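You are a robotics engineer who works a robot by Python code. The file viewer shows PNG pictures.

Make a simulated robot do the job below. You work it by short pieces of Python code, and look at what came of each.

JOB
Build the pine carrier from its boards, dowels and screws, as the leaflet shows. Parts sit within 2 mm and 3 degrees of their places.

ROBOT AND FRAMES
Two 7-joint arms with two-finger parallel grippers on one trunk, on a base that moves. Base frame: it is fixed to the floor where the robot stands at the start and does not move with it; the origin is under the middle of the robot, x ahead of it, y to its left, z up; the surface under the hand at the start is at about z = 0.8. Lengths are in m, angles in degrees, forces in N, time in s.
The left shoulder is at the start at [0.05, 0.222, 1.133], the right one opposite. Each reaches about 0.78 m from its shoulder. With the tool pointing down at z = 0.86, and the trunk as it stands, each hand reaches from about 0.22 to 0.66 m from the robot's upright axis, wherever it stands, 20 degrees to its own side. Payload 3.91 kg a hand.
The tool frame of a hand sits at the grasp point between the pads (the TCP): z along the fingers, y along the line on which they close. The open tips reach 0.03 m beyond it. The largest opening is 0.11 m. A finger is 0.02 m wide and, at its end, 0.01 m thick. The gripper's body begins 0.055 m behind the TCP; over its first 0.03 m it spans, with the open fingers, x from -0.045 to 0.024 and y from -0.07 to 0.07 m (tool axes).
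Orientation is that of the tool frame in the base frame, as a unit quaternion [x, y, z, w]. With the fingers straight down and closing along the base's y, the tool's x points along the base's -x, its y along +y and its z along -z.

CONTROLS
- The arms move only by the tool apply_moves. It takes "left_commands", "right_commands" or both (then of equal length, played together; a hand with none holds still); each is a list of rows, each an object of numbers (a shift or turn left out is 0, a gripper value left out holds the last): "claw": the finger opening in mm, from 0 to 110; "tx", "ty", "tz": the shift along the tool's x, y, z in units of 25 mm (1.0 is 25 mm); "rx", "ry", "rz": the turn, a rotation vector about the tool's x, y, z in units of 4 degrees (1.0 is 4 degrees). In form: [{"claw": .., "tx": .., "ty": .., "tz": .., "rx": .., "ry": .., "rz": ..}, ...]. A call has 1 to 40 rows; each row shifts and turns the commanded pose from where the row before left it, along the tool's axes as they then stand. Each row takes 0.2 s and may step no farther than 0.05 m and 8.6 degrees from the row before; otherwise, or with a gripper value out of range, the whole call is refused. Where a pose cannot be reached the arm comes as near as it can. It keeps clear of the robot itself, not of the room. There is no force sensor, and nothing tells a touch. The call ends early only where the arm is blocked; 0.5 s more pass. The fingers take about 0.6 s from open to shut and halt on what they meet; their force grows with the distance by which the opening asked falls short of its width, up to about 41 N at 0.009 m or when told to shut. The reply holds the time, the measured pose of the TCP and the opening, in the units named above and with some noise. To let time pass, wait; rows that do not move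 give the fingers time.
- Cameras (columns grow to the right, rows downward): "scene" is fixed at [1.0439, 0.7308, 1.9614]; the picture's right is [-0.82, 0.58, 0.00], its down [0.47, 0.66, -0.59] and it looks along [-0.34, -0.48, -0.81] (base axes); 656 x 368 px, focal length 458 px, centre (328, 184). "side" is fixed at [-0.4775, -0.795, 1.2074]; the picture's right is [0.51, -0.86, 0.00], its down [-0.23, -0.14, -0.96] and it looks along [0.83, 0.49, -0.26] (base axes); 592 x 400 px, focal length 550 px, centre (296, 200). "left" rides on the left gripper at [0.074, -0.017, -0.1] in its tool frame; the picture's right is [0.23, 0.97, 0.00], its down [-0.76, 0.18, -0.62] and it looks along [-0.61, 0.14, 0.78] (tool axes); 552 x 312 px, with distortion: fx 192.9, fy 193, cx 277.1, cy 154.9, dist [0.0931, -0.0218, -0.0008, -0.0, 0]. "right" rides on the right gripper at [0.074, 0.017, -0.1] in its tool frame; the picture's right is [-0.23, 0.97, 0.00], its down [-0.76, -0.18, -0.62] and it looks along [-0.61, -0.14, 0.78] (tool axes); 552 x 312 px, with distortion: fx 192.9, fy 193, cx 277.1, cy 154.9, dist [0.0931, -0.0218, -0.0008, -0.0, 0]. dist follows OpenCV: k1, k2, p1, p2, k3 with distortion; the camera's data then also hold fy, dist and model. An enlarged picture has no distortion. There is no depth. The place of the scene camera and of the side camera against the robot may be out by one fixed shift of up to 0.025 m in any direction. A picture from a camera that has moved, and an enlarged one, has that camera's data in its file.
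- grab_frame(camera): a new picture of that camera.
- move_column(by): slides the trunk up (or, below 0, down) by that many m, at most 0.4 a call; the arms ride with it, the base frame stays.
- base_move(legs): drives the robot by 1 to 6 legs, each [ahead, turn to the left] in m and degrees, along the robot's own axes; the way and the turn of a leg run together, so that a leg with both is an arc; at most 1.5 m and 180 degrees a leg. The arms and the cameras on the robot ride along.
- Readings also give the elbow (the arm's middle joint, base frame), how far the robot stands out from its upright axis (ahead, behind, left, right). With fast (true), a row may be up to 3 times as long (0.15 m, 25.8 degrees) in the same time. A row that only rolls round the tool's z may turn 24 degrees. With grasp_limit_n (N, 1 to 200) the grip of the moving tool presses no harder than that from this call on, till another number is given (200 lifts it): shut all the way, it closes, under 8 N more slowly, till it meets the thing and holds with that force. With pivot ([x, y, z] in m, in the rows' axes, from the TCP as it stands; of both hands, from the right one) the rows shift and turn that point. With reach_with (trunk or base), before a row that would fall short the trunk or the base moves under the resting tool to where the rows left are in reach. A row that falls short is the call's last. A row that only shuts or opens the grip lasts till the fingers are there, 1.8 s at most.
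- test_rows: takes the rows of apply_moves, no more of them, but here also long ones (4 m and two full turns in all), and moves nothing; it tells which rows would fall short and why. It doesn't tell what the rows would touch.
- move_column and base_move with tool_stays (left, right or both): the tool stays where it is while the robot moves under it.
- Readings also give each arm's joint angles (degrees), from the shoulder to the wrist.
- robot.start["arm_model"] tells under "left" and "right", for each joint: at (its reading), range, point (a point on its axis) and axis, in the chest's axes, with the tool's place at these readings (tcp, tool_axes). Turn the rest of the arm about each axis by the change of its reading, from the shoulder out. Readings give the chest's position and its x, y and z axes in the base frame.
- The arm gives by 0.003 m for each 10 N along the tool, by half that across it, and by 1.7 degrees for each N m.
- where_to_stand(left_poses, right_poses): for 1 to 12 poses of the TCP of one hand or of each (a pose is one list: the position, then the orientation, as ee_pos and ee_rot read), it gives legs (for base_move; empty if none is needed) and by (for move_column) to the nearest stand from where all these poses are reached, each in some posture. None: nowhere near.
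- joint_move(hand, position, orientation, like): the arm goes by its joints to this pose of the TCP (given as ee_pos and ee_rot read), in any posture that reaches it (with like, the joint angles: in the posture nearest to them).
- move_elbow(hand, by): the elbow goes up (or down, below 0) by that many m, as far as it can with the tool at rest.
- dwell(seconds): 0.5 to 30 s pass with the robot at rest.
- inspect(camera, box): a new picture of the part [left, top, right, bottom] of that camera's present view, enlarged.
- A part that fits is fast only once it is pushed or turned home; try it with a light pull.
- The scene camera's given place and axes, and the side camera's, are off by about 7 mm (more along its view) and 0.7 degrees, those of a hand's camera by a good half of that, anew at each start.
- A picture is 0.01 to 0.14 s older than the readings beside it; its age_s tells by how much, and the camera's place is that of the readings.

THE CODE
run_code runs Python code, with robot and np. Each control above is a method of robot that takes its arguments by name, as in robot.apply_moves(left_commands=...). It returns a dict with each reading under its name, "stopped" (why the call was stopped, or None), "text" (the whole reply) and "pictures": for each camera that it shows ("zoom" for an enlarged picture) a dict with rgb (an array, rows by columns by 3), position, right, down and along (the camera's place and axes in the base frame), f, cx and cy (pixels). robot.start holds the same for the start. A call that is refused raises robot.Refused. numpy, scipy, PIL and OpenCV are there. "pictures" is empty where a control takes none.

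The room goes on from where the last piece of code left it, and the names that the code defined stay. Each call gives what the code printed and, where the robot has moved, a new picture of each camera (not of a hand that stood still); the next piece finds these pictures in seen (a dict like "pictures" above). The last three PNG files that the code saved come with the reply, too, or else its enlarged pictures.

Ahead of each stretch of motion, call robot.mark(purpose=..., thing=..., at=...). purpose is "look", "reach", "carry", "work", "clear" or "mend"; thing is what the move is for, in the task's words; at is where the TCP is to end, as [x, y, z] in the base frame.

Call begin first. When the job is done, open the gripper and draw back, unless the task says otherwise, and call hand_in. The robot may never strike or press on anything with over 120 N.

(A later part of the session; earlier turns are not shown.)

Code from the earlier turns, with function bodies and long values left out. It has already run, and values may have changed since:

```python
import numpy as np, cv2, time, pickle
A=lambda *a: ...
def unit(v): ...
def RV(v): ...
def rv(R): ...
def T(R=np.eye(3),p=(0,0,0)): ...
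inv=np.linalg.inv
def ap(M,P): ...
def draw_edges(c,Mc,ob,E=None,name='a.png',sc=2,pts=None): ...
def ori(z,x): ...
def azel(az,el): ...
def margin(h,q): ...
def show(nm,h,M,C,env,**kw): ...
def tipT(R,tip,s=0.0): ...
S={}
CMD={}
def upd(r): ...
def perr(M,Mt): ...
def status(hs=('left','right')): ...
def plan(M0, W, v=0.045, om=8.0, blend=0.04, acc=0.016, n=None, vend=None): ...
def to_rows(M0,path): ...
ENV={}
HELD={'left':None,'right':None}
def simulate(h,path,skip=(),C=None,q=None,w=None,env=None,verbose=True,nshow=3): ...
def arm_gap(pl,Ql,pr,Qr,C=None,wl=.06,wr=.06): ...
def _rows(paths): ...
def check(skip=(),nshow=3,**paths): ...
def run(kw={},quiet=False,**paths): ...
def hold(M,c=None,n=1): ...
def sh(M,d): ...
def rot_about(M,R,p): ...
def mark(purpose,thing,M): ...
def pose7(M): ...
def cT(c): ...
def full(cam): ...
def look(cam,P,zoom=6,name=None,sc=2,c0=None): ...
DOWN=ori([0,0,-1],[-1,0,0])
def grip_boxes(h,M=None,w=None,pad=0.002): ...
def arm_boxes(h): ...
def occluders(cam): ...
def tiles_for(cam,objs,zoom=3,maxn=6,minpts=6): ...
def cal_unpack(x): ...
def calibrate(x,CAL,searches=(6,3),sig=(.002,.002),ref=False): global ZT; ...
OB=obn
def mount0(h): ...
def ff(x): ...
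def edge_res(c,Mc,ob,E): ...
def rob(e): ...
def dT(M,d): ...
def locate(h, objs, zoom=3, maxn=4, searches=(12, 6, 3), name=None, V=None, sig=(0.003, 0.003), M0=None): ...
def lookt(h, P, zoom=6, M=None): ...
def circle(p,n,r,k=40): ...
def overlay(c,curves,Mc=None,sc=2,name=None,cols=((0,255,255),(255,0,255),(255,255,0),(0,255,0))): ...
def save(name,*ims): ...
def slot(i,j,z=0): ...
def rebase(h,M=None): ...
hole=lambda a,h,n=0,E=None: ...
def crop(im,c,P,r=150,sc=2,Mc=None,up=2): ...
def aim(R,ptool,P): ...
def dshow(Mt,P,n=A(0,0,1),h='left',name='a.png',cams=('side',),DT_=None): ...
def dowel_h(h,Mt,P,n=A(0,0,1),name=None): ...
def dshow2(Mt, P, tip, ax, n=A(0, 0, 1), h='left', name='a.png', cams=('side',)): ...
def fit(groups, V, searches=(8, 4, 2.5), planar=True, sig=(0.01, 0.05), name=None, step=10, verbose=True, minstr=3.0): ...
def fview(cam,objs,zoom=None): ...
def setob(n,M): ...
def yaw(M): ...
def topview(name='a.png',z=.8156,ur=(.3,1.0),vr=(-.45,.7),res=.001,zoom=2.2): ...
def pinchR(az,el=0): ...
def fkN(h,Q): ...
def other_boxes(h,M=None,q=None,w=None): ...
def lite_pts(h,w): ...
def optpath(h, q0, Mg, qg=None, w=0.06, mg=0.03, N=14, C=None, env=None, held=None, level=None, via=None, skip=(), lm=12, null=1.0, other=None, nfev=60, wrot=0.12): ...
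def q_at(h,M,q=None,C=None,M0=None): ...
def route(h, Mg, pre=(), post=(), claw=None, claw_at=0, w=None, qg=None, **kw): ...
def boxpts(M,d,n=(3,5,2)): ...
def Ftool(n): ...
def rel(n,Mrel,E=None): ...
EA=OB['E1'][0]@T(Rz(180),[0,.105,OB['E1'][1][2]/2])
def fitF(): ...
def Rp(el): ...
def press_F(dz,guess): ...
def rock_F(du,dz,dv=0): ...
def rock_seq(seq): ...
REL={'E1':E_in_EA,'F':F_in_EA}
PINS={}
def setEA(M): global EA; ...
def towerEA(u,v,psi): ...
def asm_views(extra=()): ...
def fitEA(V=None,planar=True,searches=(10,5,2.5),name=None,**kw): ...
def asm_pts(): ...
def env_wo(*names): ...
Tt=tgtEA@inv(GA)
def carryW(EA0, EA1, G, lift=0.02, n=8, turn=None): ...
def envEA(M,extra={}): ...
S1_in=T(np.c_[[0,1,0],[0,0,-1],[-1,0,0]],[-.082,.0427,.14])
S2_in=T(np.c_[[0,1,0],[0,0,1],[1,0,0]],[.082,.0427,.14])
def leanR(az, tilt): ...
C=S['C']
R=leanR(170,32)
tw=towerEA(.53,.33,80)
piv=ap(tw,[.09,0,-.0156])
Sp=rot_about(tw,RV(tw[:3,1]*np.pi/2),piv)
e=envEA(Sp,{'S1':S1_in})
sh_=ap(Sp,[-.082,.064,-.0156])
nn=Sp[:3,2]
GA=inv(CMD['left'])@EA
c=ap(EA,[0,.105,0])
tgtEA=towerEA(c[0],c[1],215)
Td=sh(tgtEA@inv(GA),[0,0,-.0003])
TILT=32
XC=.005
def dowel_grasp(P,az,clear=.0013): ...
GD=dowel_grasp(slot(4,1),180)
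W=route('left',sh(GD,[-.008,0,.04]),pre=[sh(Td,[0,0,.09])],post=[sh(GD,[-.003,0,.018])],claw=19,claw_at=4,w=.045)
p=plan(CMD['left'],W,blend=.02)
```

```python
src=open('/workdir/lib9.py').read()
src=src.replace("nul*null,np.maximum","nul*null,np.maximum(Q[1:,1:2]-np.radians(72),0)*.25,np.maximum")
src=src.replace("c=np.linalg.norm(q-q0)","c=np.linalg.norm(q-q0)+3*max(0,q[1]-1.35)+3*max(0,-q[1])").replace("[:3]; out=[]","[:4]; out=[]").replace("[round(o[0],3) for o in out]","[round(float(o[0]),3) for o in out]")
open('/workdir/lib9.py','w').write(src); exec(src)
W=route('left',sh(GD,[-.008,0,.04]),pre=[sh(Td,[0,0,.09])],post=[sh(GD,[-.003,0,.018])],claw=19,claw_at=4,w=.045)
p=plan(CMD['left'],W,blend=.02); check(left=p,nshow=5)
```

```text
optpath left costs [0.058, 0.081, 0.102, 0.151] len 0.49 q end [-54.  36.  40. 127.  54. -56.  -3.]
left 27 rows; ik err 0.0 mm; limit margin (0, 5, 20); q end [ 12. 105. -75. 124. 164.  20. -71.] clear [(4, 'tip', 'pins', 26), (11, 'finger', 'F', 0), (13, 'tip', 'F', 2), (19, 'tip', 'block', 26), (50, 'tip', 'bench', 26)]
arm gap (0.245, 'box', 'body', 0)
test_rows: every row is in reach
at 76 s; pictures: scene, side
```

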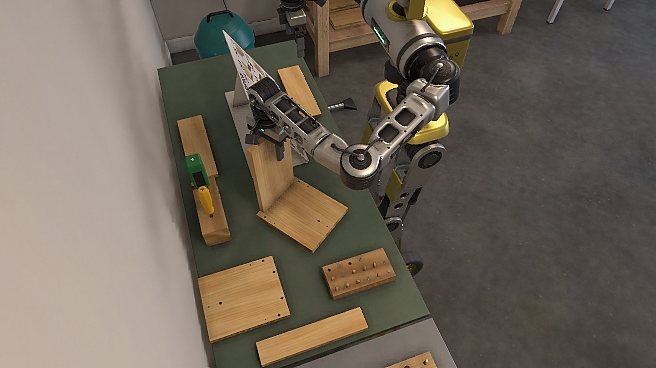

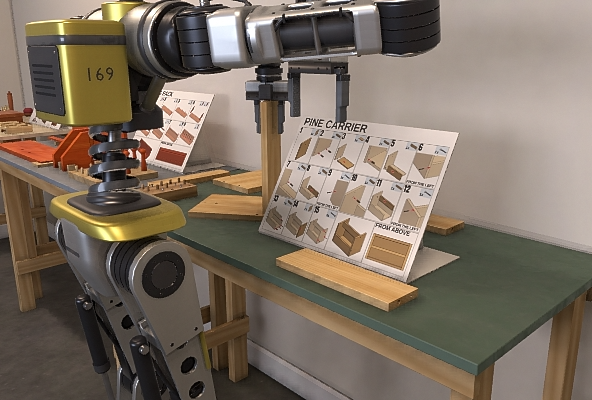

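```python
def go(h,W,skip=(),need=.003,**kw):
    p=plan(CMD[h],W,**{'blend':.02,**kw}); Q,L=simulate(h,p,skip,nshow=4); o='right' if h=='left' else 'left'
    PP={h:(p,Q),o:([(S[o],None)],[S[o+'q']])}; g=arm_gap(*PP['left'],*PP['right'])
    R,n=_rows({h:p}); t=robot.test_rows(**{k:v[:40] for k,v in R.items()})['text']; print('gap',g,t[:300])
    assert 'every row' in t and L[0][0]>=need and g[0]>.02,'not clear'
    return run(**{h:p})
DS=slot(0,1); GD=dowel_grasp(DS,190)
mark('reach','dowel',GD)
W=route('left',sh(GD,[-.008,0,.04]),pre=[sh(Td,[0,0,.09])],post=[sh(GD,[-.003,0,.018])],claw=19,claw_at=4,w=.045,qg=[40,60,-60,110,50,-50,30])
go('left',W)
Mt=locate('left',['B','E2','H']); print('true-cmd',perr(Mt,CMD['left']))
fitEA()
```

```text
optpath left costs [0.048] len 0.49 q end [ 20.  91. -57. 115.  38. -36.  65.]
left 25 rows; ik err 0.0 mm; limit margin (6, 6, 2); q end [ 21.  88. -60. 112.  35. -35.  65.] clear [(4, 'tip', 'pins', 24), (11, 'finger', 'F', 0), (13, 'tip', 'F', 2), (19, 'tip', 'block', 24)]
gap (0.245, 'box', 'body', 0) every row is in reach
left joints allow a turn about the tool's z of : [230.0, -100.0]
left [0.597  0.492  0.8791] w 18.6 q [ 29.  87. -68. 111.  36. -35.  65.] err mm [-0.5  2.3 -1.5] deg [-0.26  0.46 -0.32]
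chest [0.2135 0.0518 1.2357] head -0.22 t 81.5
locate left seen-read mm [-0.42 -3.87 -0.09] deg [ 0.12 -0.04  0.09] n 303 med 0.19 sd [0.05 0.04 0.04 0.26 0.32 0.27]
true-cmd (array([-0.8795, -1.608 , -1.5452]), array([-0.1392,  0.4138, -0.2306]))
fit ['E1', 'F'] moved mm [ 1.92 -0.42  0.01] deg [ 0.    0.   -0.04] n 202 sd [0.1 0.1 0.  0.  0.  0.6]
   med px 0.23, share within 1 px 0.99
   End A centre [0.6209 0.2459 0.8154] a [ 0.82   0.573 -0.   ] n [ 0. -0.  1.] psi -145.04
at 81 s; pictures: scene, left, side, 351_zoom.png, 352_zoom.png, 353_zoom.png
```

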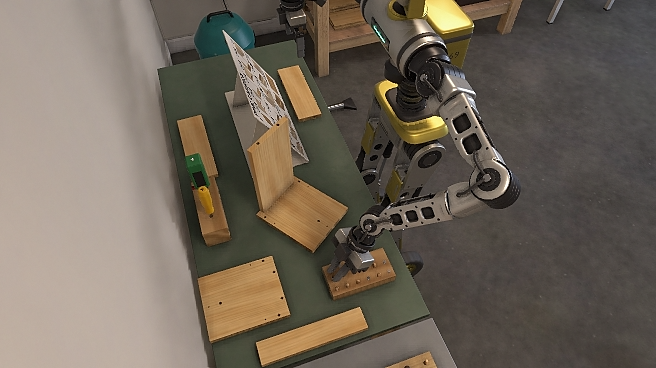

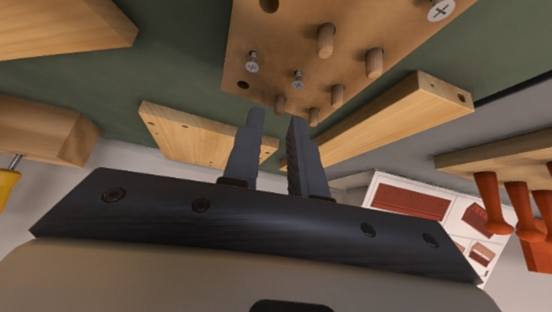

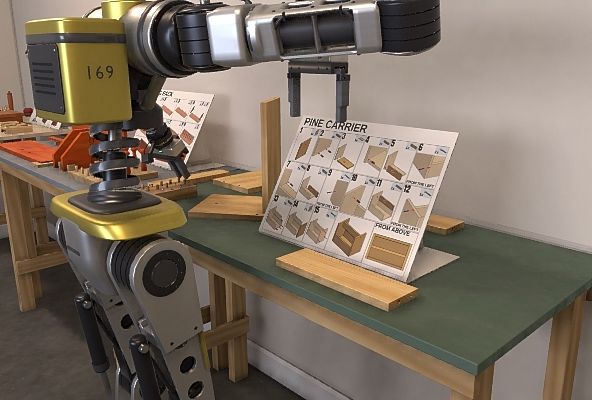

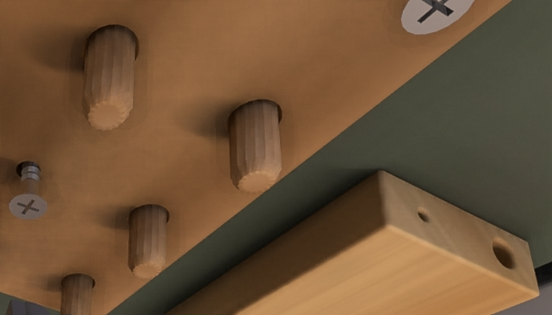

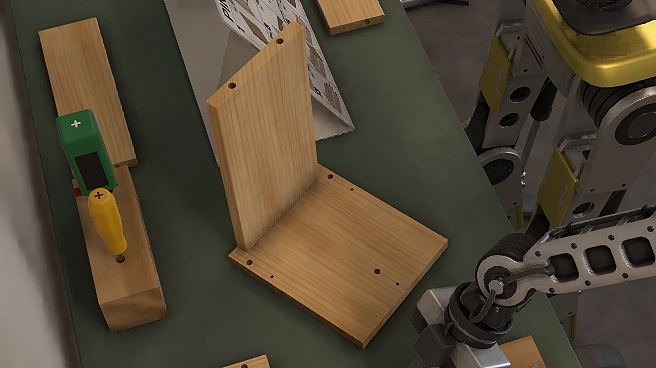

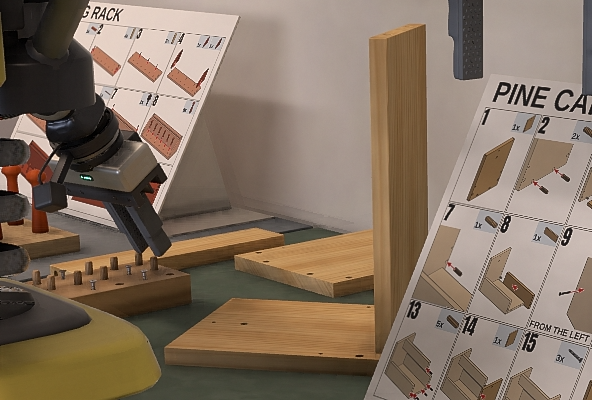

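```python
def pick_dowel(DS,GD,objs=('B','E2','H')):
    rebase('left'); run(left=plan(CMD['left'],[GD],acc=.007),quiet=True)
    Mt=locate('left',list(objs)); e=perr(Mt,GD); print('at grasp true-cmd',e)
    rebase('left'); d=inv(Mt)@GD; G2=Mt@T(p=[0,d[1,3],0])
    if np.abs(e[0]).max()>1.2: G2=T(Mt[:3,:3],GD[:3,3])
    run(left=hold(G2)+hold(G2,0),quiet=True)
    return ap(inv(G2),DS+[0,0,-.0152]),G2[:3,:3].T@A(0,0,-1),G2
DTip,DAx,G2=pick_dowel(DS,GD,[n for n in ('B','E2','H')])
def dowel_at(P,az,dz,n=A(0,0,1)):
    R=leanR(az,TILT); ax=R@DAx; R=RV(np.cross(ax,-n))@R
    return aim(R,DTip,P+n*dz)
P=hole(-.082,.028); AZ=163
mark('carry','dowel',dowel_at(P,AZ,0))
HELD['left']=np.array([DTip])
W=route('left',dowel_at(P,AZ,.03),pre=[sh(G2,[0,0,.04])],post=[dowel_at(P,AZ,.007)],qg=np.degrees(q_at('left',dowel_at(P,AZ,.03))),mg=.025)
go('left',W,skip=(('held','block'),('held','pins'),('tip','pins'),('finger','pins')))
Mt=locate('left',['E1','F'],searches=(14,6,3)); print('true-cmd',perr(Mt,CMD['left']))
dshow2(Mt,P,DTip,DAx,cams=('side','scene'))
```

```text
left joints allow a turn about the tool's z of : [240.0, -110.0]
locate left seen-read mm [-0.51 -1.5   0.64] deg [-0.   -0.1  -0.01] n 328 med 0.20 sd [0.05 0.04 0.03 0.23 0.32 0.32]
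at grasp true-cmd (array([ 0.6039, -1.0644,  0.4853]), array([-0.2126, -0.0051, -0.2222]))
left joints allow a turn about the tool's z of : [240.0, -110.0]
optpath left costs [0.014] len 0.38 q end [ 37.  40. -75. 124.  18. -79.  63.]
left 12 rows; ik err 0.0 mm; limit margin (17, 4, 9); q end [ 35.  39. -76. 121.  15. -75.  63.] clear [(3, 'tip', 'F', 10), (7, 'held', 'E1', 11), (16, 'tip', 'block', 0), (22, 'held', 'bench', 11)]
gap (0.238, 'body', 'tip', 10) every row is in reach
left joints allow a turn about the tool's z of : [300.0, -160.0]
left [0.5887 0.1413 0.8686] w 6.2 q [ 38.  40. -79. 121.  16. -75.  65.] err mm [ 1.6  2.3 -1.5] deg [ 0.18 -0.13  0.43]
chest [0.2138 0.0529 1.2344] head -0.22 t 85.9
locate left seen-read mm [ 0.42 -2.31  0.26] deg [0.1  0.07 0.01] n 184 med 0.08 sd [0.27 0.16 0.2  0.92 0.66 1.03]
true-cmd (array([ 2.0357, -0.0445, -1.2681]), array([ 0.2799, -0.0611,  0.4373]))
at 86 s; pictures: scene, left, side, a.png
```

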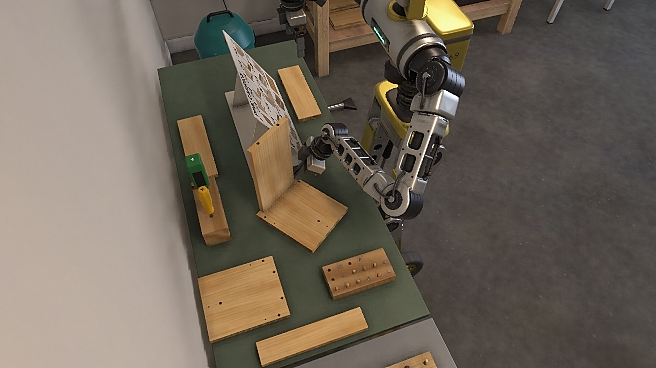

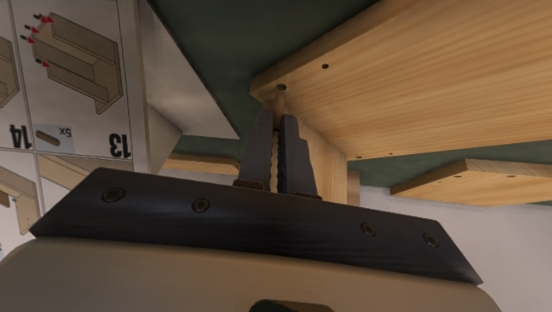

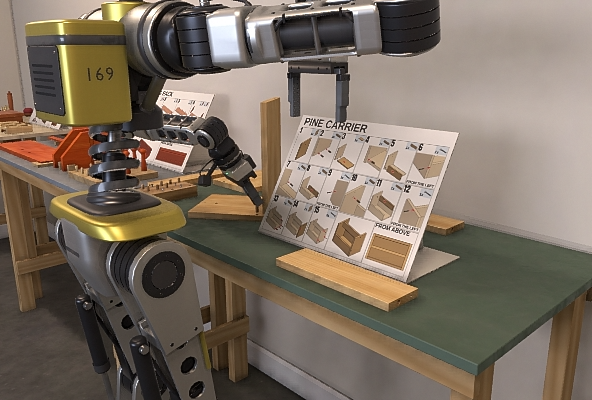

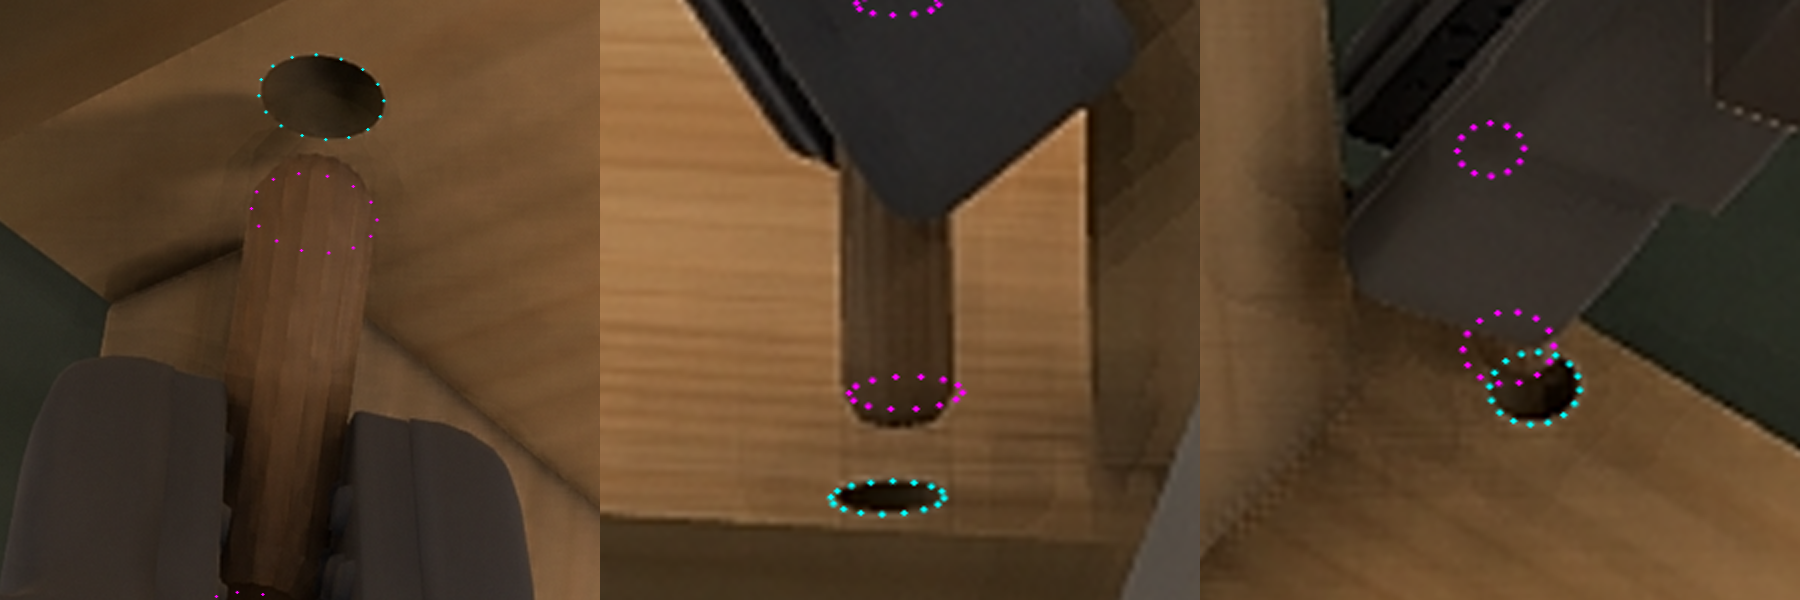

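```python
rebase('left'); Rt=Mt[:3,:3]
DTip=DTip+Rt.T@(azel(163,0)*.00065+A(0,0,-.0003)); DAx=unit(DAx+Rt.T@azel(163,0)*.02)
def push_dowel(P,AZ,objs):
    I1=dowel_at(P,AZ,.0015); I2=sh(dowel_at(P,AZ,-.0175),-azel(AZ,0)*.002)
    mark('work','dowel',dowel_at(P,AZ,-.01))
    run(left=plan(CMD['left'],[I1],acc=.004)+plan(I1,[I2],v=.004,acc=.004))
    Mt=locate('left',objs,sig=(.005,.005),searches=(20,8,3)); print('true-cmd',perr(Mt,I2),'tip',ap(inv(EA),ap(Mt,DTip))*1e3)
    dshow2(Mt,P,DTip,DAx,cams=('side',)); return Mt
Mt=push_dowel(P,AZ,['E1','F'])
```

```text
left joints allow a turn about the tool's z of : [300.0, -160.0]
left [0.5876 0.14   0.8544] w 6.2 q [ 36.  40. -80. 119.  12. -71.  66.] err mm [-1.1  1.4  8.7] deg [-0.31 -0.4  -0.09]
chest [0.2115 0.0516 1.2333] head -0.22 t 87.7
locate left seen-read mm [ 1.09 -0.35 -2.29] deg [ 0.26 -0.25 -0.28] n 213 med 0.05 sd [0.19 0.16 0.11 0.74 0.63 1.01]
true-cmd (array([0.0137, 1.0695, 6.4073]), array([-0.052 , -0.644 , -0.3676])) tip [-79.788   26.9037 -10.9625]
at 88 s; pictures: scene, left, side, a.png
```

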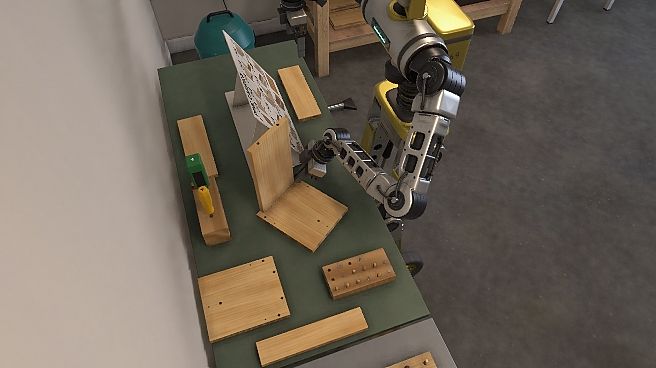

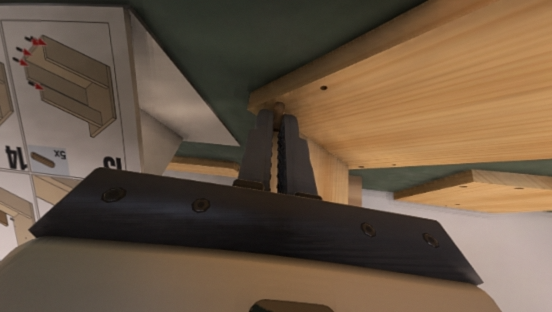

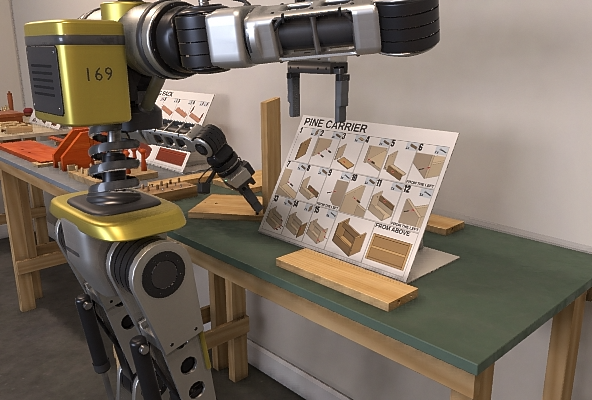

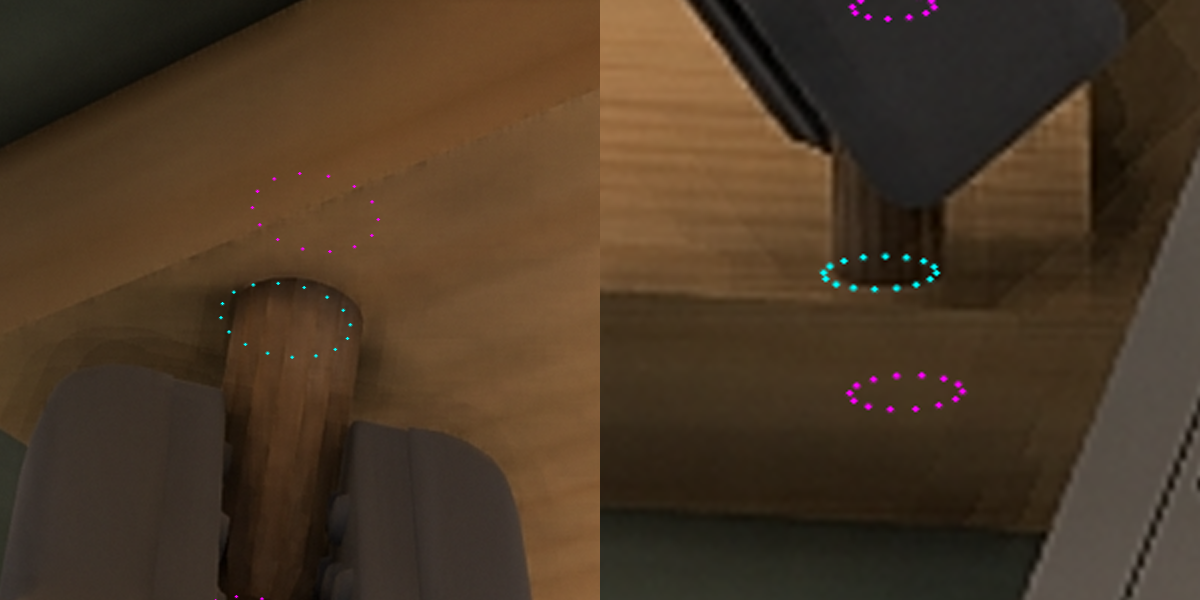

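```python
I3=sh(CMD['left'],[0,0,-.005]); I4=sh(I3,A(0,0,.0095)+azel(AZ,0)*.002)
run(left=plan(CMD['left'],[I3],v=.003,acc=.003)+hold(I3)+plan(I3,[I4],v=.006,acc=.006)+hold(I4,13),quiet=True)
HELD['left']=None
PINS['d1']=(T(p=[-.082,.028,.01]),A(.008,.008,.02)); setEA(EA)
fit([['S1']],[fview('scene',['S1']),fview('side',['S1'])])
MS=OB['S1'][0]
def width_grasp(M,sx,along=0):
    return M@T(ori([0,0,-1],[0,sx,0]),[0,along,-.0078+.0022+.03])
GS={sx:width_grasp(MS,sx) for sx in (1,-1)}
WAIT=T(DOWN,[.50,.47,.97])
Wl=route('left',WAIT,pre=[sh(I4,azel(AZ,65)*.03)],qg=np.degrees(q_at('left',WAIT)),w=.02)
pl=plan(CMD['left'],Wl,blend=.02)
for sx in (1,-1):
    Wr=route('right',sh(GS[sx],[0,0,.05]),post=[sh(GS[sx],[0,0,.022])],claw=104)
    pr=plan(CMD['right'],Wr,blend=.02); check(left=pl,right=pr); GS['p%d'%sx]=pr; print('rows',len(pr))
```

```text
left joints allow a turn about the tool's z of : [300.0, -160.0]
fit ['S1'] moved mm [0.08 0.2  0.01] deg [ 0.   -0.   -0.01] n 194 sd [0.  0.  0.  0.  0.  0.5]
   med px 0.14, share within 1 px 0.84
optpath left costs [0.031] len 0.36 q end [ 49.  99. -69. 123.  84. -70.  26.]
optpath right costs [0.015, 0.015, 0.126, 0.733] len 0.27 q end [  66.   82. -104.  130. -119.   64.  -35.]
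left 11 rows; ik err 0.0 mm; limit margin (16, 4, 2); q end [ 48.  99. -68. 123.  84. -70.  26.] clear [(4, 'tip', 'd1', 0), (10, 'tip', 'F', 0), (18, 'tip', 'E1', 0)]
right 15 rows; ik err 0.0 mm; limit margin (8, 4, 0); q end [  62.   79. -106.  126. -123.   61.  -33.] clear [(12, 'tip', 'sheet', 14), (13, 'tip', 'S1', 14), (21, 'tip', 'plate', 14)]
arm gap (0.247, 'body', 'tip', 0)
test_rows: every row is in reach 
rows 15
optpath right costs [0.061, 0.08, 0.114, 0.247] len 0.27 q end [  65.   82. -104.  130. -119.   64.  145.]
left 11 rows; ik err 0.0 mm; limit margin (16, 4, 2); q end [ 48.  99. -68. 123.  84. -70.  26.] clear [(4, 'tip', 'd1', 0), (10, 'tip', 'F', 0), (18, 'tip', 'E1', 0)]
right 37 rows; ik err 0.0 mm; limit margin (7, 4, 0); q end [  63.   79. -106.  126. -123.   61.  147.] clear [(12, 'tip', 'sheet', 36), (13, 'tip', 'S1', 36), (21, 'tip', 'plate', 36)]
arm gap (0.248, 'body', 'tip', 0)
test_rows: every row is in reach 
rows 37
at 89 s; pictures: scene, left, side, 380_zoom.png, 381_zoom.png
```

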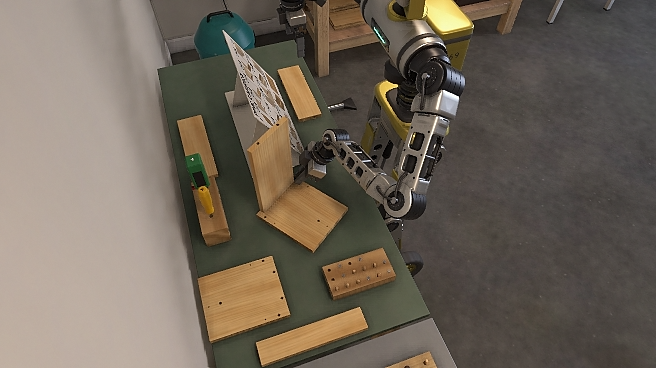

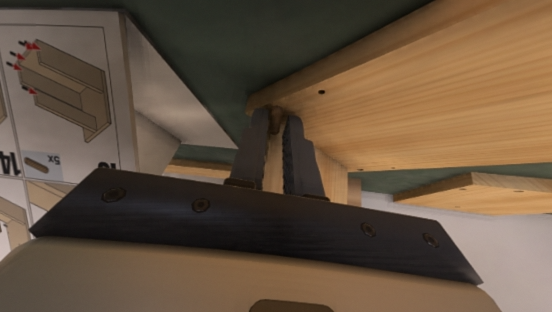

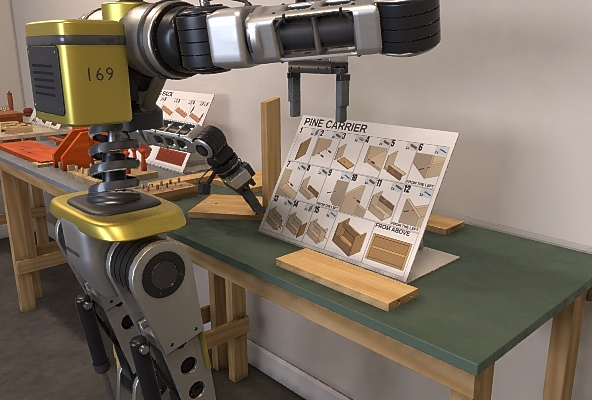

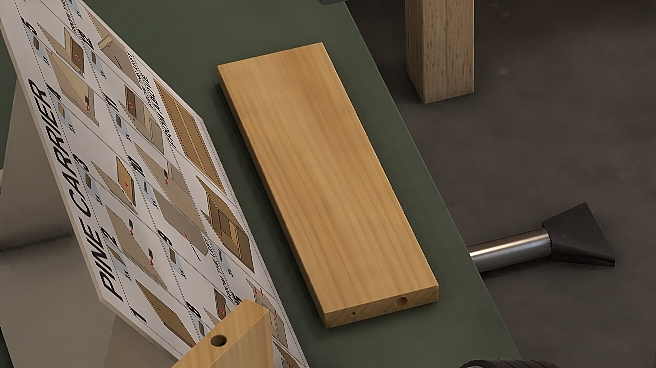

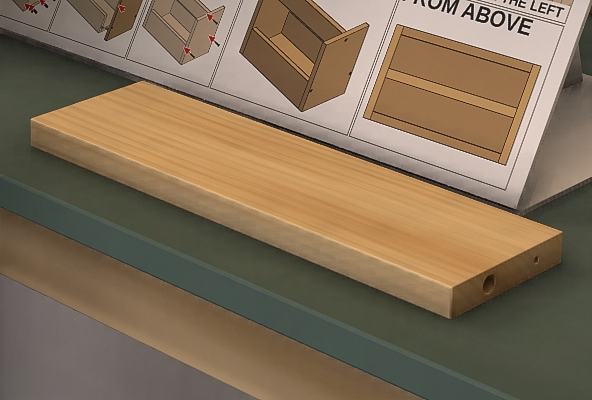

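```python
WAIT=T(DOWN,[.575,.475,.95])
Wl=route('left',WAIT,pre=[sh(I4,azel(AZ,65)*.03)],qg=np.degrees(q_at('left',WAIT)),w=.02)
pl=plan(CMD['left'],Wl,blend=.02)
pr=[(M,97 if c else None) for M,c in GS['p1']]; G=GS[1]
check(left=pl,right=pr)
mark('reach','side board',G)
run(left=pl,right=pr)
Mt=locate('right',['S1'],searches=(16,7,3)); print('true-cmd',perr(Mt,CMD['right']))
fitEA()
P=hole(-.082,.028); ims=[]
for cam in ('side','scene'):
    zz=look(cam,P+[0,0,.01]); ims.append(crop(overlay(zz,[circle(P,[0,0,1],.004,12),circle(P+[0,0,.019],[0,0,1],.003,12),circle(P+[0,0,.021],[0,0,1],.003,12)],sc=4),zz,P+[0,0,.01],150,4,up=1.5))
save('a.png',np.hstack(ims))
```

```text
optpath left costs [0.014] len 0.35 q end [ 47.  84. -62. 107.  81. -77.  23.]
left 11 rows; ik err 0.0 mm; limit margin (16, 4, 2); q end [ 48.  84. -63. 107.  81. -77.  23.] clear [(3, 'tip', 'd1', 0), (10, 'tip', 'F', 0), (18, 'tip', 'E1', 0)]
right 15 rows; ik err 0.0 mm; limit margin (8, 4, 0); q end [  62.   79. -106.  126. -123.   61.  -33.] clear [(11, 'tip', 'S1', 14), (15, 'tip', 'sheet', 14), (22, 'tip', 'plate', 14)]
arm gap (0.247, 'body', 'tip', 0)
test_rows: every row is in reach 
left joints allow a turn about the tool's z of : [190.0, -150.0]
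right joints allow a turn about the tool's z of : [200.0, -140.0]
left [0.5762 0.4804 0.9493] w 13.1 q [ 47.  83. -61. 105.  82. -78.  22.] err mm [ 1.2  5.4 -0.7] deg [-0.13  0.1  -0.29]
right [ 0.4742 -0.2631  0.8542] w 97.1 q [  58.   79. -101.  127. -123.   61.  -34.] err mm [-1.2  0.4  0.2] deg [ 0.16  0.02 -0.1 ]
chest [0.2119 0.0511 1.2348] head -0.22 t 92.9
locate right seen-read mm [ 0.28 -0.02 -0.17] deg [-0.15 -0.    0.05] n 59 med 0.07 sd [0.15 3.   0.09 2.04 3.   0.87]
true-cmd (array([-0.9084,  0.4139,  0.0091]), array([ 0.0055,  0.0214, -0.0585]))
fit ['E1', 'F'] moved mm [ 0.09 -0.3   0.  ] deg [0.   0.   0.16] n 189 sd [0.1 0.1 0.  0.  0.  0.6]
   med px 0.21, share within 1 px 0.96
   End A centre [0.6209 0.2455 0.8154] a [0.818 0.575 0.   ] n [ 0. -0.  1.] psi -144.88
at 93 s; pictures: scene, right, left, side, a.png
```

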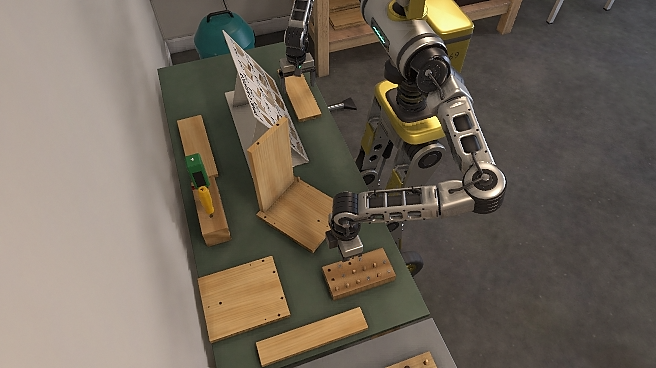

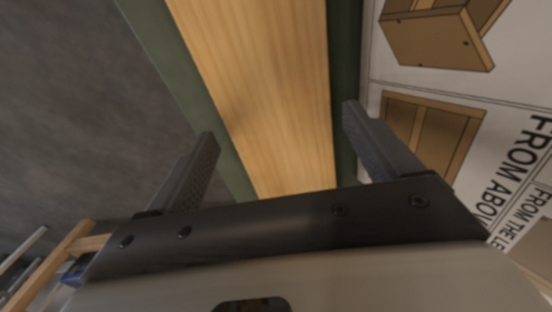

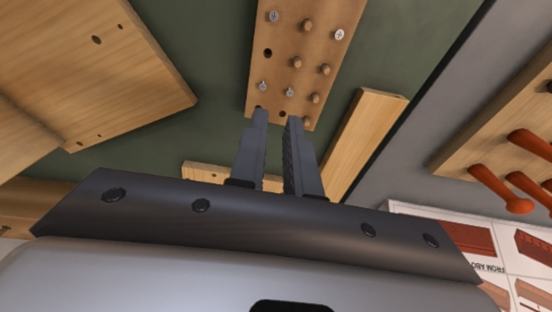

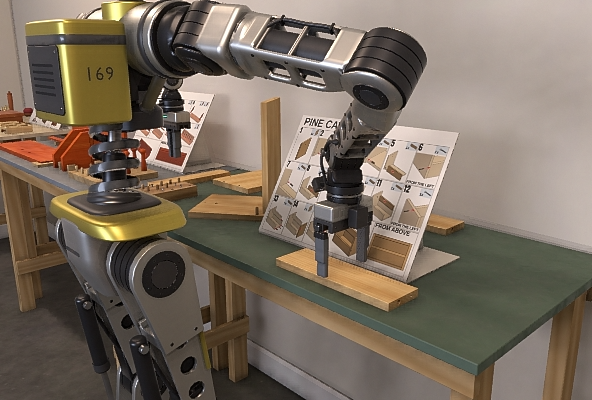

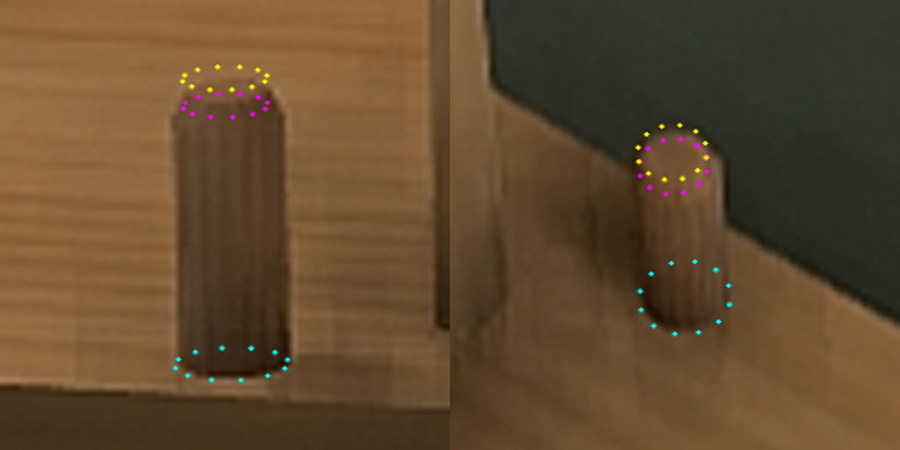

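```python
rebase('right')
run(right=plan(CMD['right'],[G],acc=.008)+hold(G,0),quiet=True)
GSd=inv(G)@OB['S1'][0]; ENV.pop('S1',None); HELD['right']=boxpts(GSd,OB['S1'][1],(2,7,2))
def Stool(n,out=0,Srel=None,Gs=None):
    Srel=S1_in if Srel is None else Srel; Gs=GSd if Gs is None else Gs
    return EA@T(p=[np.sign(Srel[0,3])*out,0,n])@Srel@inv(Gs)
mark('carry','side board',Stool(0))
W=route('right',Stool(.04,.035),pre=[sh(G,[-.004,0,.03])],post=[Stool(.03,.007)],w=.084,qg=[30,21,-90,112,-59,-56,89])
p=plan(CMD['right'],W,blend=.02,om=7); check(right=p,nshow=6)
W2=route('right',Stool(.04,.035),pre=[sh(G,[-.004,0,.03])],post=[Stool(.03,.007)],w=.084)
p2=plan(CMD['right'],W2,blend=.02,om=7); check(right=p2,nshow=6)
```

```text
right joints allow a turn about the tool's z of : [210.0, -140.0]
optpath right costs [0.223] len 0.62 q end [ 27.  26. -90. 122. -60. -57.  84.]
right 50 rows; ik err 0.0 mm; limit margin (12, 4, 11); q end [ 35.  23. -95. 116. -57. -60.  90.] clear [(7, 'held', 'F', 29), (15, 'held', 'bench', 0), (19, 'tip', 'sheet', 0), (20, 'held', 'sheet', 34), (20, 'tip', 'plate', 0), (23, 'held', 'waist', 27)]
arm gap (0.232, 'body', 'tip', 49)
test_rows: every row is in reach (first 40 of 50)
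optpath right costs [0.055, 0.058] len 0.49 q end [  3.  22. -67. 122. -61. -37.  69.]
right 35 rows; ik err 0.0 mm; limit margin (12, 4, 17); q end [  2.  16. -62. 116. -60. -32.  66.] clear [(8, 'held', 'F', 34), (15, 'held', 'bench', 0), (19, 'tip', 'sheet', 0), (20, 'tip', 'plate', 0), (22, 'held', 'waist', 14), (25, 'held', 'd1', 34)]
arm gap (0.232, 'body', 'tip', 34)
test_rows: every row is in reach
at 95 s; pictures: scene, right, side
```

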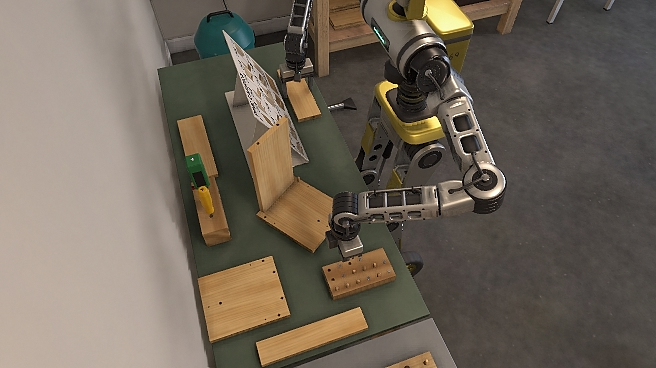

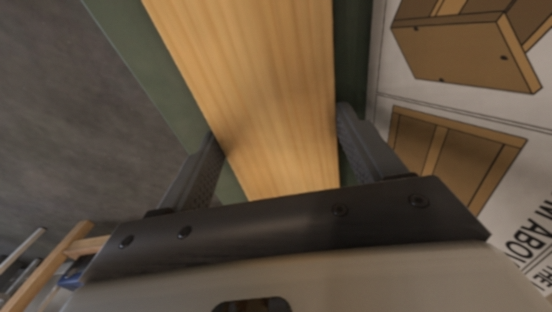

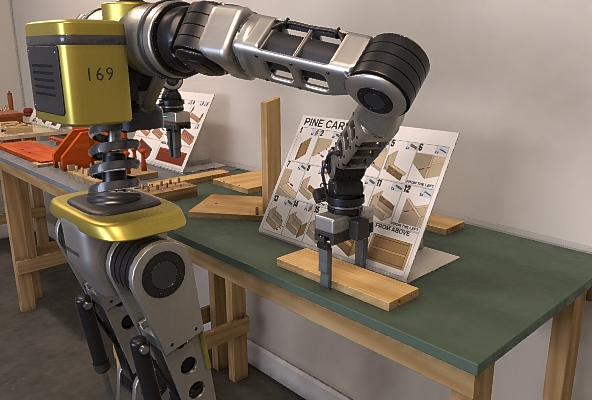

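```python
def total_rot(p): return np.degrees(sum(np.linalg.norm(rv(a[0][:3,:3].T@b[0][:3,:3])) for a,b in zip(p[:-1],p[1:])))
print(total_rot(p2),np.degrees(np.linalg.norm(rv(G[:3,:3].T@Stool(0)[:3,:3]))))
W3=route('right',Stool(.04,.035),pre=[sh(G,[-.004,0,.03])],post=[Stool(.03,.007)],w=.084,qg=[2,16,-62,116,-60,-32,66],wrot=.25,null=.4)
p3=plan(CMD['right'],W3,blend=.02,om=8); check(right=p3,nshow=6); print(total_rot(p3))
for q,(M,c) in zip(simulate('right',p3,verbose=False)[0],p3): print(np.degrees(q).round(),M[:3,3].round(2),M[:3,2].round(2),M[:3,0].round(2))
```

```text
221.6437689140066 142.02492644836872
optpath right costs [0.155] len 0.49 q end [ -2.  19. -62. 122. -60. -32.  64.]
right 31 rows; ik err 0.0 mm; limit margin (12, 4, 14); q end [ -5.  12. -55. 116. -56. -24.  57.] clear [(3, 'fore', 'pelvis', 30), (8, 'held', 'F', 30), (15, 'held', 'bench', 0), (19, 'tip', 'sheet', 0), (20, 'tip', 'plate', 0), (21, 'held', 'waist', 12)]
arm gap (0.232, 'body', 'tip', 30)
test_rows: every row is in reach 
218.98026601522344
[  62.   79. -106.  126. -124.   60.  -33.] [ 0.47 -0.26  0.85] [-0.  0. -1.] [0. 1. 0.]
[  64.   79. -105.  129. -118.   63.  -30.] [ 0.47 -0.25  0.87] [-0.04  0.03 -1.  ] [0.06 1.   0.03]
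[  65.   76. -103.  129. -112.   66.  -24.] [ 0.47 -0.22  0.88] [-0.11  0.08 -0.99] [0.17 0.98 0.06]
[  66.   73. -101.  129. -105.   66.  -18.] [ 0.46 -0.2   0.89] [-0.16  0.15 -0.98] [0.27 0.96 0.1 ]
[  66.   72. -100.  129.  -99.   65.  -13.] [ 0.46 -0.17  0.9 ] [-0.21  0.22 -0.95] [0.38 0.92 0.13]
[ 66.  70. -99. 129. -94.  64.  -8.] [ 0.46 -0.15  0.91] [-0.25  0.3  -0.92] [0.48 0.87 0.15]
[ 66.  69. -97. 129. -88.  62.  -3.] [ 0.45 -0.13  0.92] [-0.28  0.38 -0.88] [0.57 0.81 0.16]
[ 65.  68. -96. 129. -84.  60.   2.] [ 0.45 -0.11  0.93] [-0.31  0.45 -0.84] [0.66 0.74 0.16]
[ 65.  66. -95. 129. -79.  57.   6.] [ 0.45 -0.09  0.94] [-0.32  0.53 -0.78] [0.74 0.66 0.14]
[ 64.  65. -94. 130. -75.  54.  11.] [ 0.45 -0.07  0.96] [-0.33  0.6  -0.73] [0.81 0.58 0.12]
[ 63.  64. -93. 130. -71.  50.  16.] [ 0.45 -0.05  0.97] [-0.32  0.67 -0.67] [0.87 0.49 0.08]
[ 62.  63. -92. 130. -68.  46.  20.] [ 0.45 -0.03  0.98] [-0.31  0.74 -0.6 ] [0.91 0.41 0.03]
[ 61.  62. -91. 131. -65.  41.  24.] [ 0.45 -0.01  0.99] [-0.28  0.8  -0.53] [ 0.95  0.32 -0.02]
[ 60.  61. -91. 131. -63.  36.  28.] [0.45 0.01 1.  ] [-0.25  0.85 -0.47] [ 0.97  0.24 -0.09]
[ 58.  59. -91. 132. -62.  30.  32.] [0.45 0.02 1.01] [-0.21  0.89 -0.4 ] [ 0.97  0.15 -0.16]
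[ 55.  58. -92. 132. -61.  24.  35.] [0.45 0.04 1.01] [-0.16  0.93 -0.34] [ 0.97  0.08 -0.24]
[ 53.  56. -92. 132. -60.  17.  38.] [0.46 0.05 1.01] [-0.1   0.96 -0.27] [ 0.95  0.   -0.32]
[ 49.  54. -92. 132. -59.  11.  40.] [0.46 0.06 1.01] [-0.03  0.98 -0.22] [ 0.91 -0.06 -0.4 ]
[ 45.  52. -91. 131. -57.   5.  40.] [0.46 0.07 1.01] [ 0.04  0.99 -0.16] [ 0.87 -0.11 -0.49]
[ 38.  50. -88. 131. -55.   1.  40.] [0.46 0.08 1.  ] [ 0.11  0.99 -0.11] [ 0.81 -0.15 -0.57]
[ 31.  47. -84. 130. -54.  -2.  41.] [0.46 0.09 1.  ] [ 0.18  0.98 -0.06] [ 0.74 -0.18 -0.65]
[ 24.  44. -79. 129. -54.  -5.  42.] [0.46 0.1  1.  ] [ 0.25  0.97 -0.02] [ 0.66 -0.19 -0.72]
[ 17.  40. -75. 127. -55.  -7.  44.] [0.47 0.11 1.  ] [0.33 0.94 0.01] [ 0.58 -0.2  -0.79]
[ 11.  36. -70. 126. -56.  -9.  46.] [0.48 0.12 1.  ] [0.41 0.91 0.03] [ 0.49 -0.19 -0.85]
[  6.  33. -66. 124. -56. -11.  48.] [0.49 0.12 0.99] [0.49 0.87 0.05] [ 0.4  -0.18 -0.9 ]
[  1.  29. -63. 123. -57. -13.  50.] [0.5  0.12 0.99] [0.57 0.82 0.05] [ 0.31 -0.15 -0.94]
[ -2.  25. -60. 122. -57. -15.  52.] [0.51 0.12 0.99] [0.64 0.76 0.05] [ 0.22 -0.12 -0.97]
[ -5.  21. -58. 122. -57. -19.  54.] [0.52 0.12 0.99] [0.72 0.7  0.04] [ 0.13 -0.08 -0.99]
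[ -8.  18. -56. 122. -57. -23.  55.] [0.53 0.12 0.99] [0.78 0.62 0.02] [ 0.05 -0.03 -1.  ]
[ -7.  14. -55. 119. -56. -25.  56.] [0.55 0.12 0.99] [0.82 0.58 0.  ] [ 0. -0. -1.]
[ -5.  12. -55. 116. -56. -24.  57.] [0.56 0.13 0.99] [0.82 0.58 0.  ] [-0.  0. -1.]
at 95 s; pictures: scene, side
```

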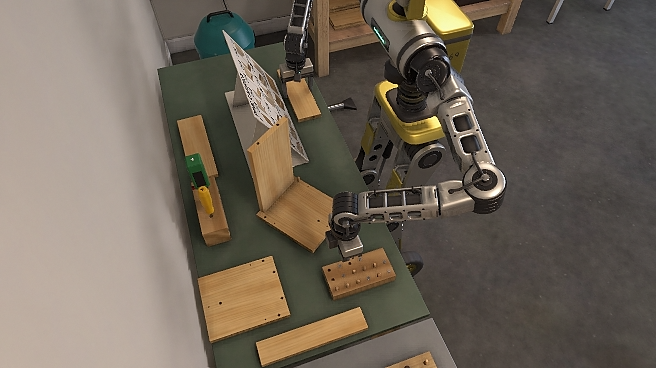

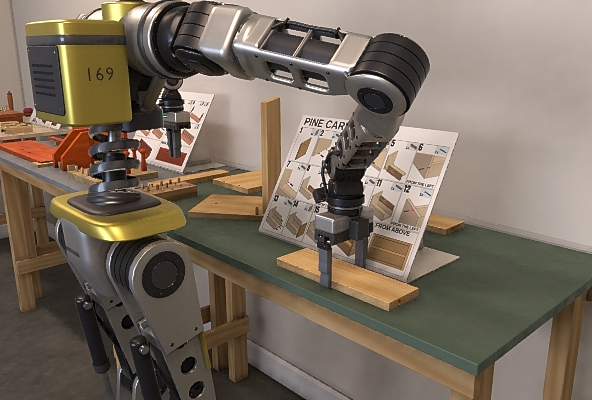

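```python
go('right',W2,om=8)
def fit_part(n,Srel,h,G_,pts,extra=(),searches=(14,6,3),name='a.png',init=True):
    if init: setob(n,CMD[h]@G_)
    low=ap(OB[n][0],[0,0,0]); low=ap(EA,[Srel[0,3],Srel[1,3],.05])
    V=[fview('scene',[n]),fview('side',[n]),look('side',low),look('scene',low)]+list(extra)
    for c in V: c['occ']=occluders(c['cam'])
    fit([[n]],V,planar=False,searches=searches)
    D=rel(n,Srel); print('holes',(ap(D,pts)*1e3).round(2).tolist(),'rot',np.degrees(rv(D[:3,:3])).round(2))
    if name: save(name,np.hstack([draw_edges(c,cT(c),OB,c['E'],None,1.5)[:550,:] for c in V[2:4]]))
    return D
SP1=[[-.082,.028,0],[-.082,.064,0]]
D=fit_part('S1',S1_in,'right',GSd,SP1)
```

```text
right 31 rows; ik err 0.0 mm; limit margin (12, 4, 15); q end [  2.  16. -62. 116. -60. -31.  66.] clear [(8, 'held', 'F', 30), (15, 'held', 'bench', 0), (19, 'tip', 'sheet', 0), (20, 'tip', 'plate', 0)]
gap (0.232, 'body', 'tip', 30) every row is in reach
right joints allow a turn about the tool's z of : [10.0, -310.0]
right [0.5672 0.1277 0.9861] w 84.8 q [  5.  18. -64. 116. -59. -34.  68.] err mm [ 3.2 -1.7  0.7] deg [-0.14  0.11  0.15]
chest [0.2133 0.0524 1.2346] head -0.22 t 101.5
fit ['S1'] moved mm [ 3.95 -1.01  0.44] deg [ 0.69 -1.77  0.41] n 110 sd [0.5 1.9 2.3 2.3 0.7 2.6]
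   med px 0.14, share within 1 px 0.95
holes [[-81.74, 23.82, 30.63], [-81.99, 59.81, 30.34]] rot [-0.45 -1.85  0.41]
at 101 s; pictures: scene, right, side, a.png
```

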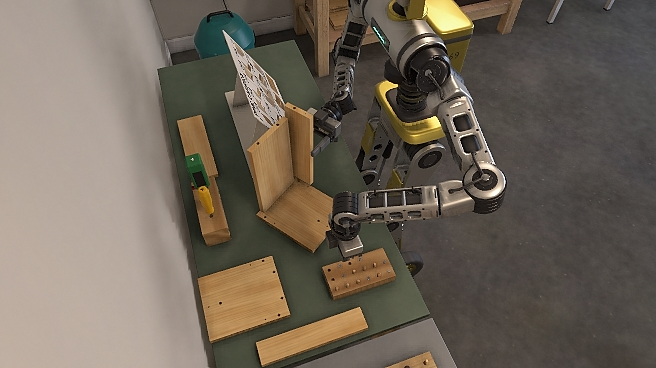

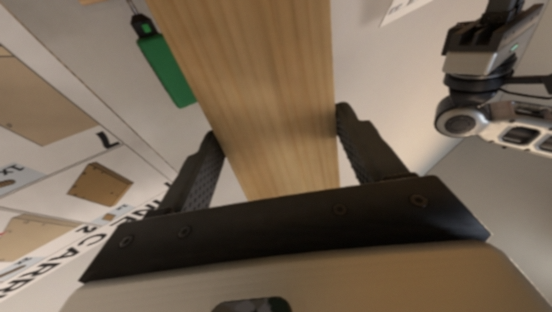

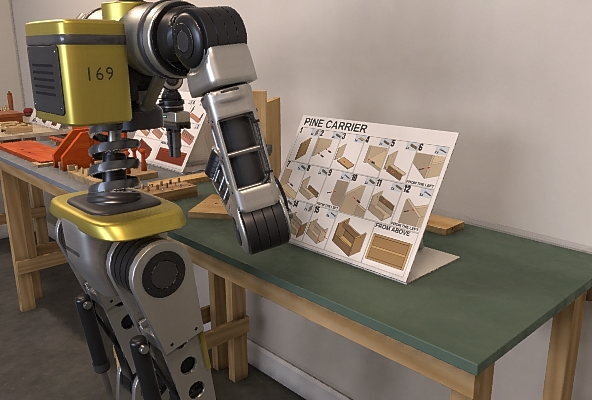

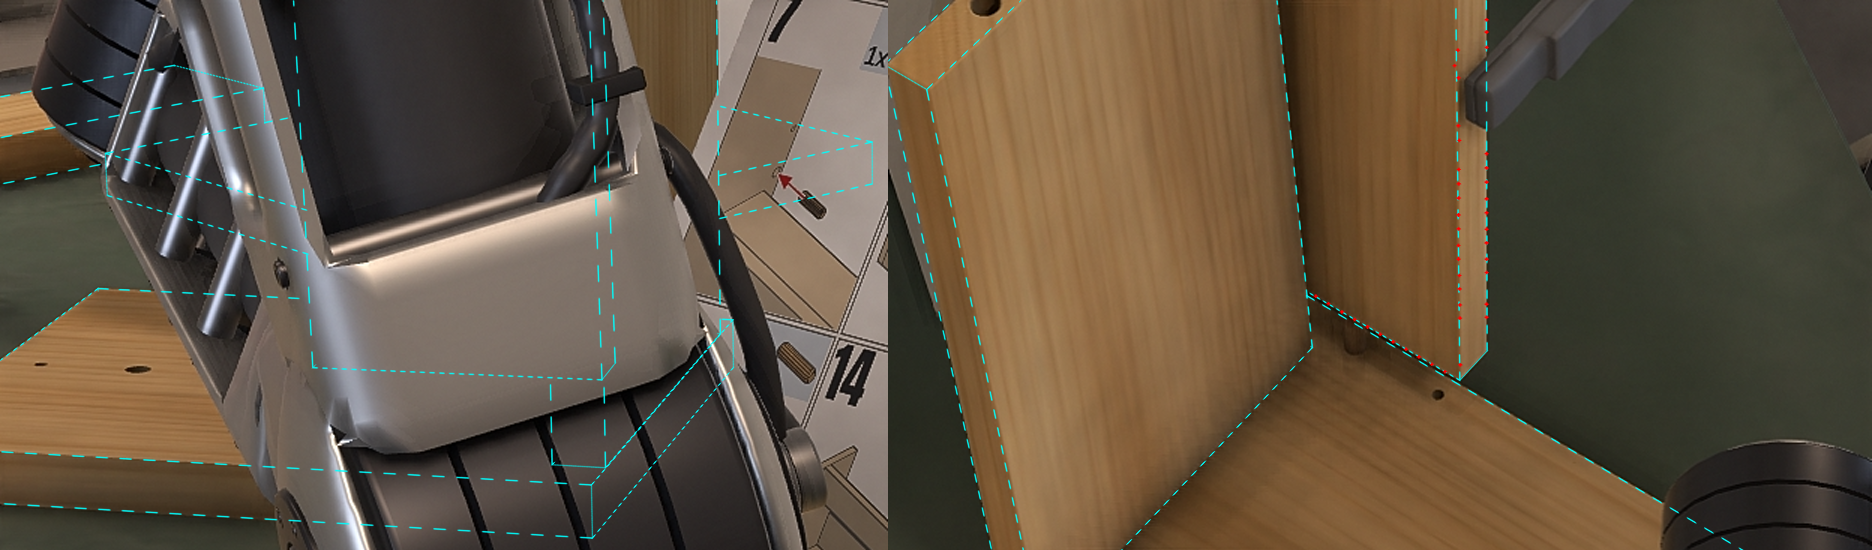

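```python
def fit_part(n,Srel,h,G_,pts,extra=(),searches=(14,6,3),name='a.png',init=True,showi=(0,3)):
    if init: setob(n,CMD[h]@G_)
    low=ap(EA,[Srel[0,3],Srel[1,3],.05]); top=ap(EA,[Srel[0,3],Srel[1,3],.27])
    V=[look('side',top),look('scene',top),look('side',low),look('scene',low)]+list(extra)
    for c in V: c['occ']=occluders(c['cam'])
    V[0]['occ']=[(M,d*.75) for M,d in V[0]['occ']]
    fit([[n]],V,planar=False,searches=searches)
    D=rel(n,Srel); print('holes',(ap(D,pts)*1e3).round(2).tolist(),'rot',np.degrees(rv(D[:3,:3])).round(2))
    if name: save(name,np.hstack([draw_edges(V[i],cT(V[i]),OB,V[i]['E'],None,1.5)[:550,150:800] for i in showi]))
    return D
D=fit_part('S1',S1_in,'right',GSd,SP1,init=False,showi=(0,1,3))
```

```text
fit ['S1'] moved mm [-0.4  -1.01 -1.38] deg [ 0.01 -0.06  0.06] n 117 sd [0.2 0.9 1.  1.2 0.5 1.8]
   med px 0.23, share within 1 px 0.91
holes [[-82.49, 23.16, 29.26], [-82.78, 59.16, 28.96]] rot [-0.48 -1.91  0.47]
at 101 s; pictures: a.png
```

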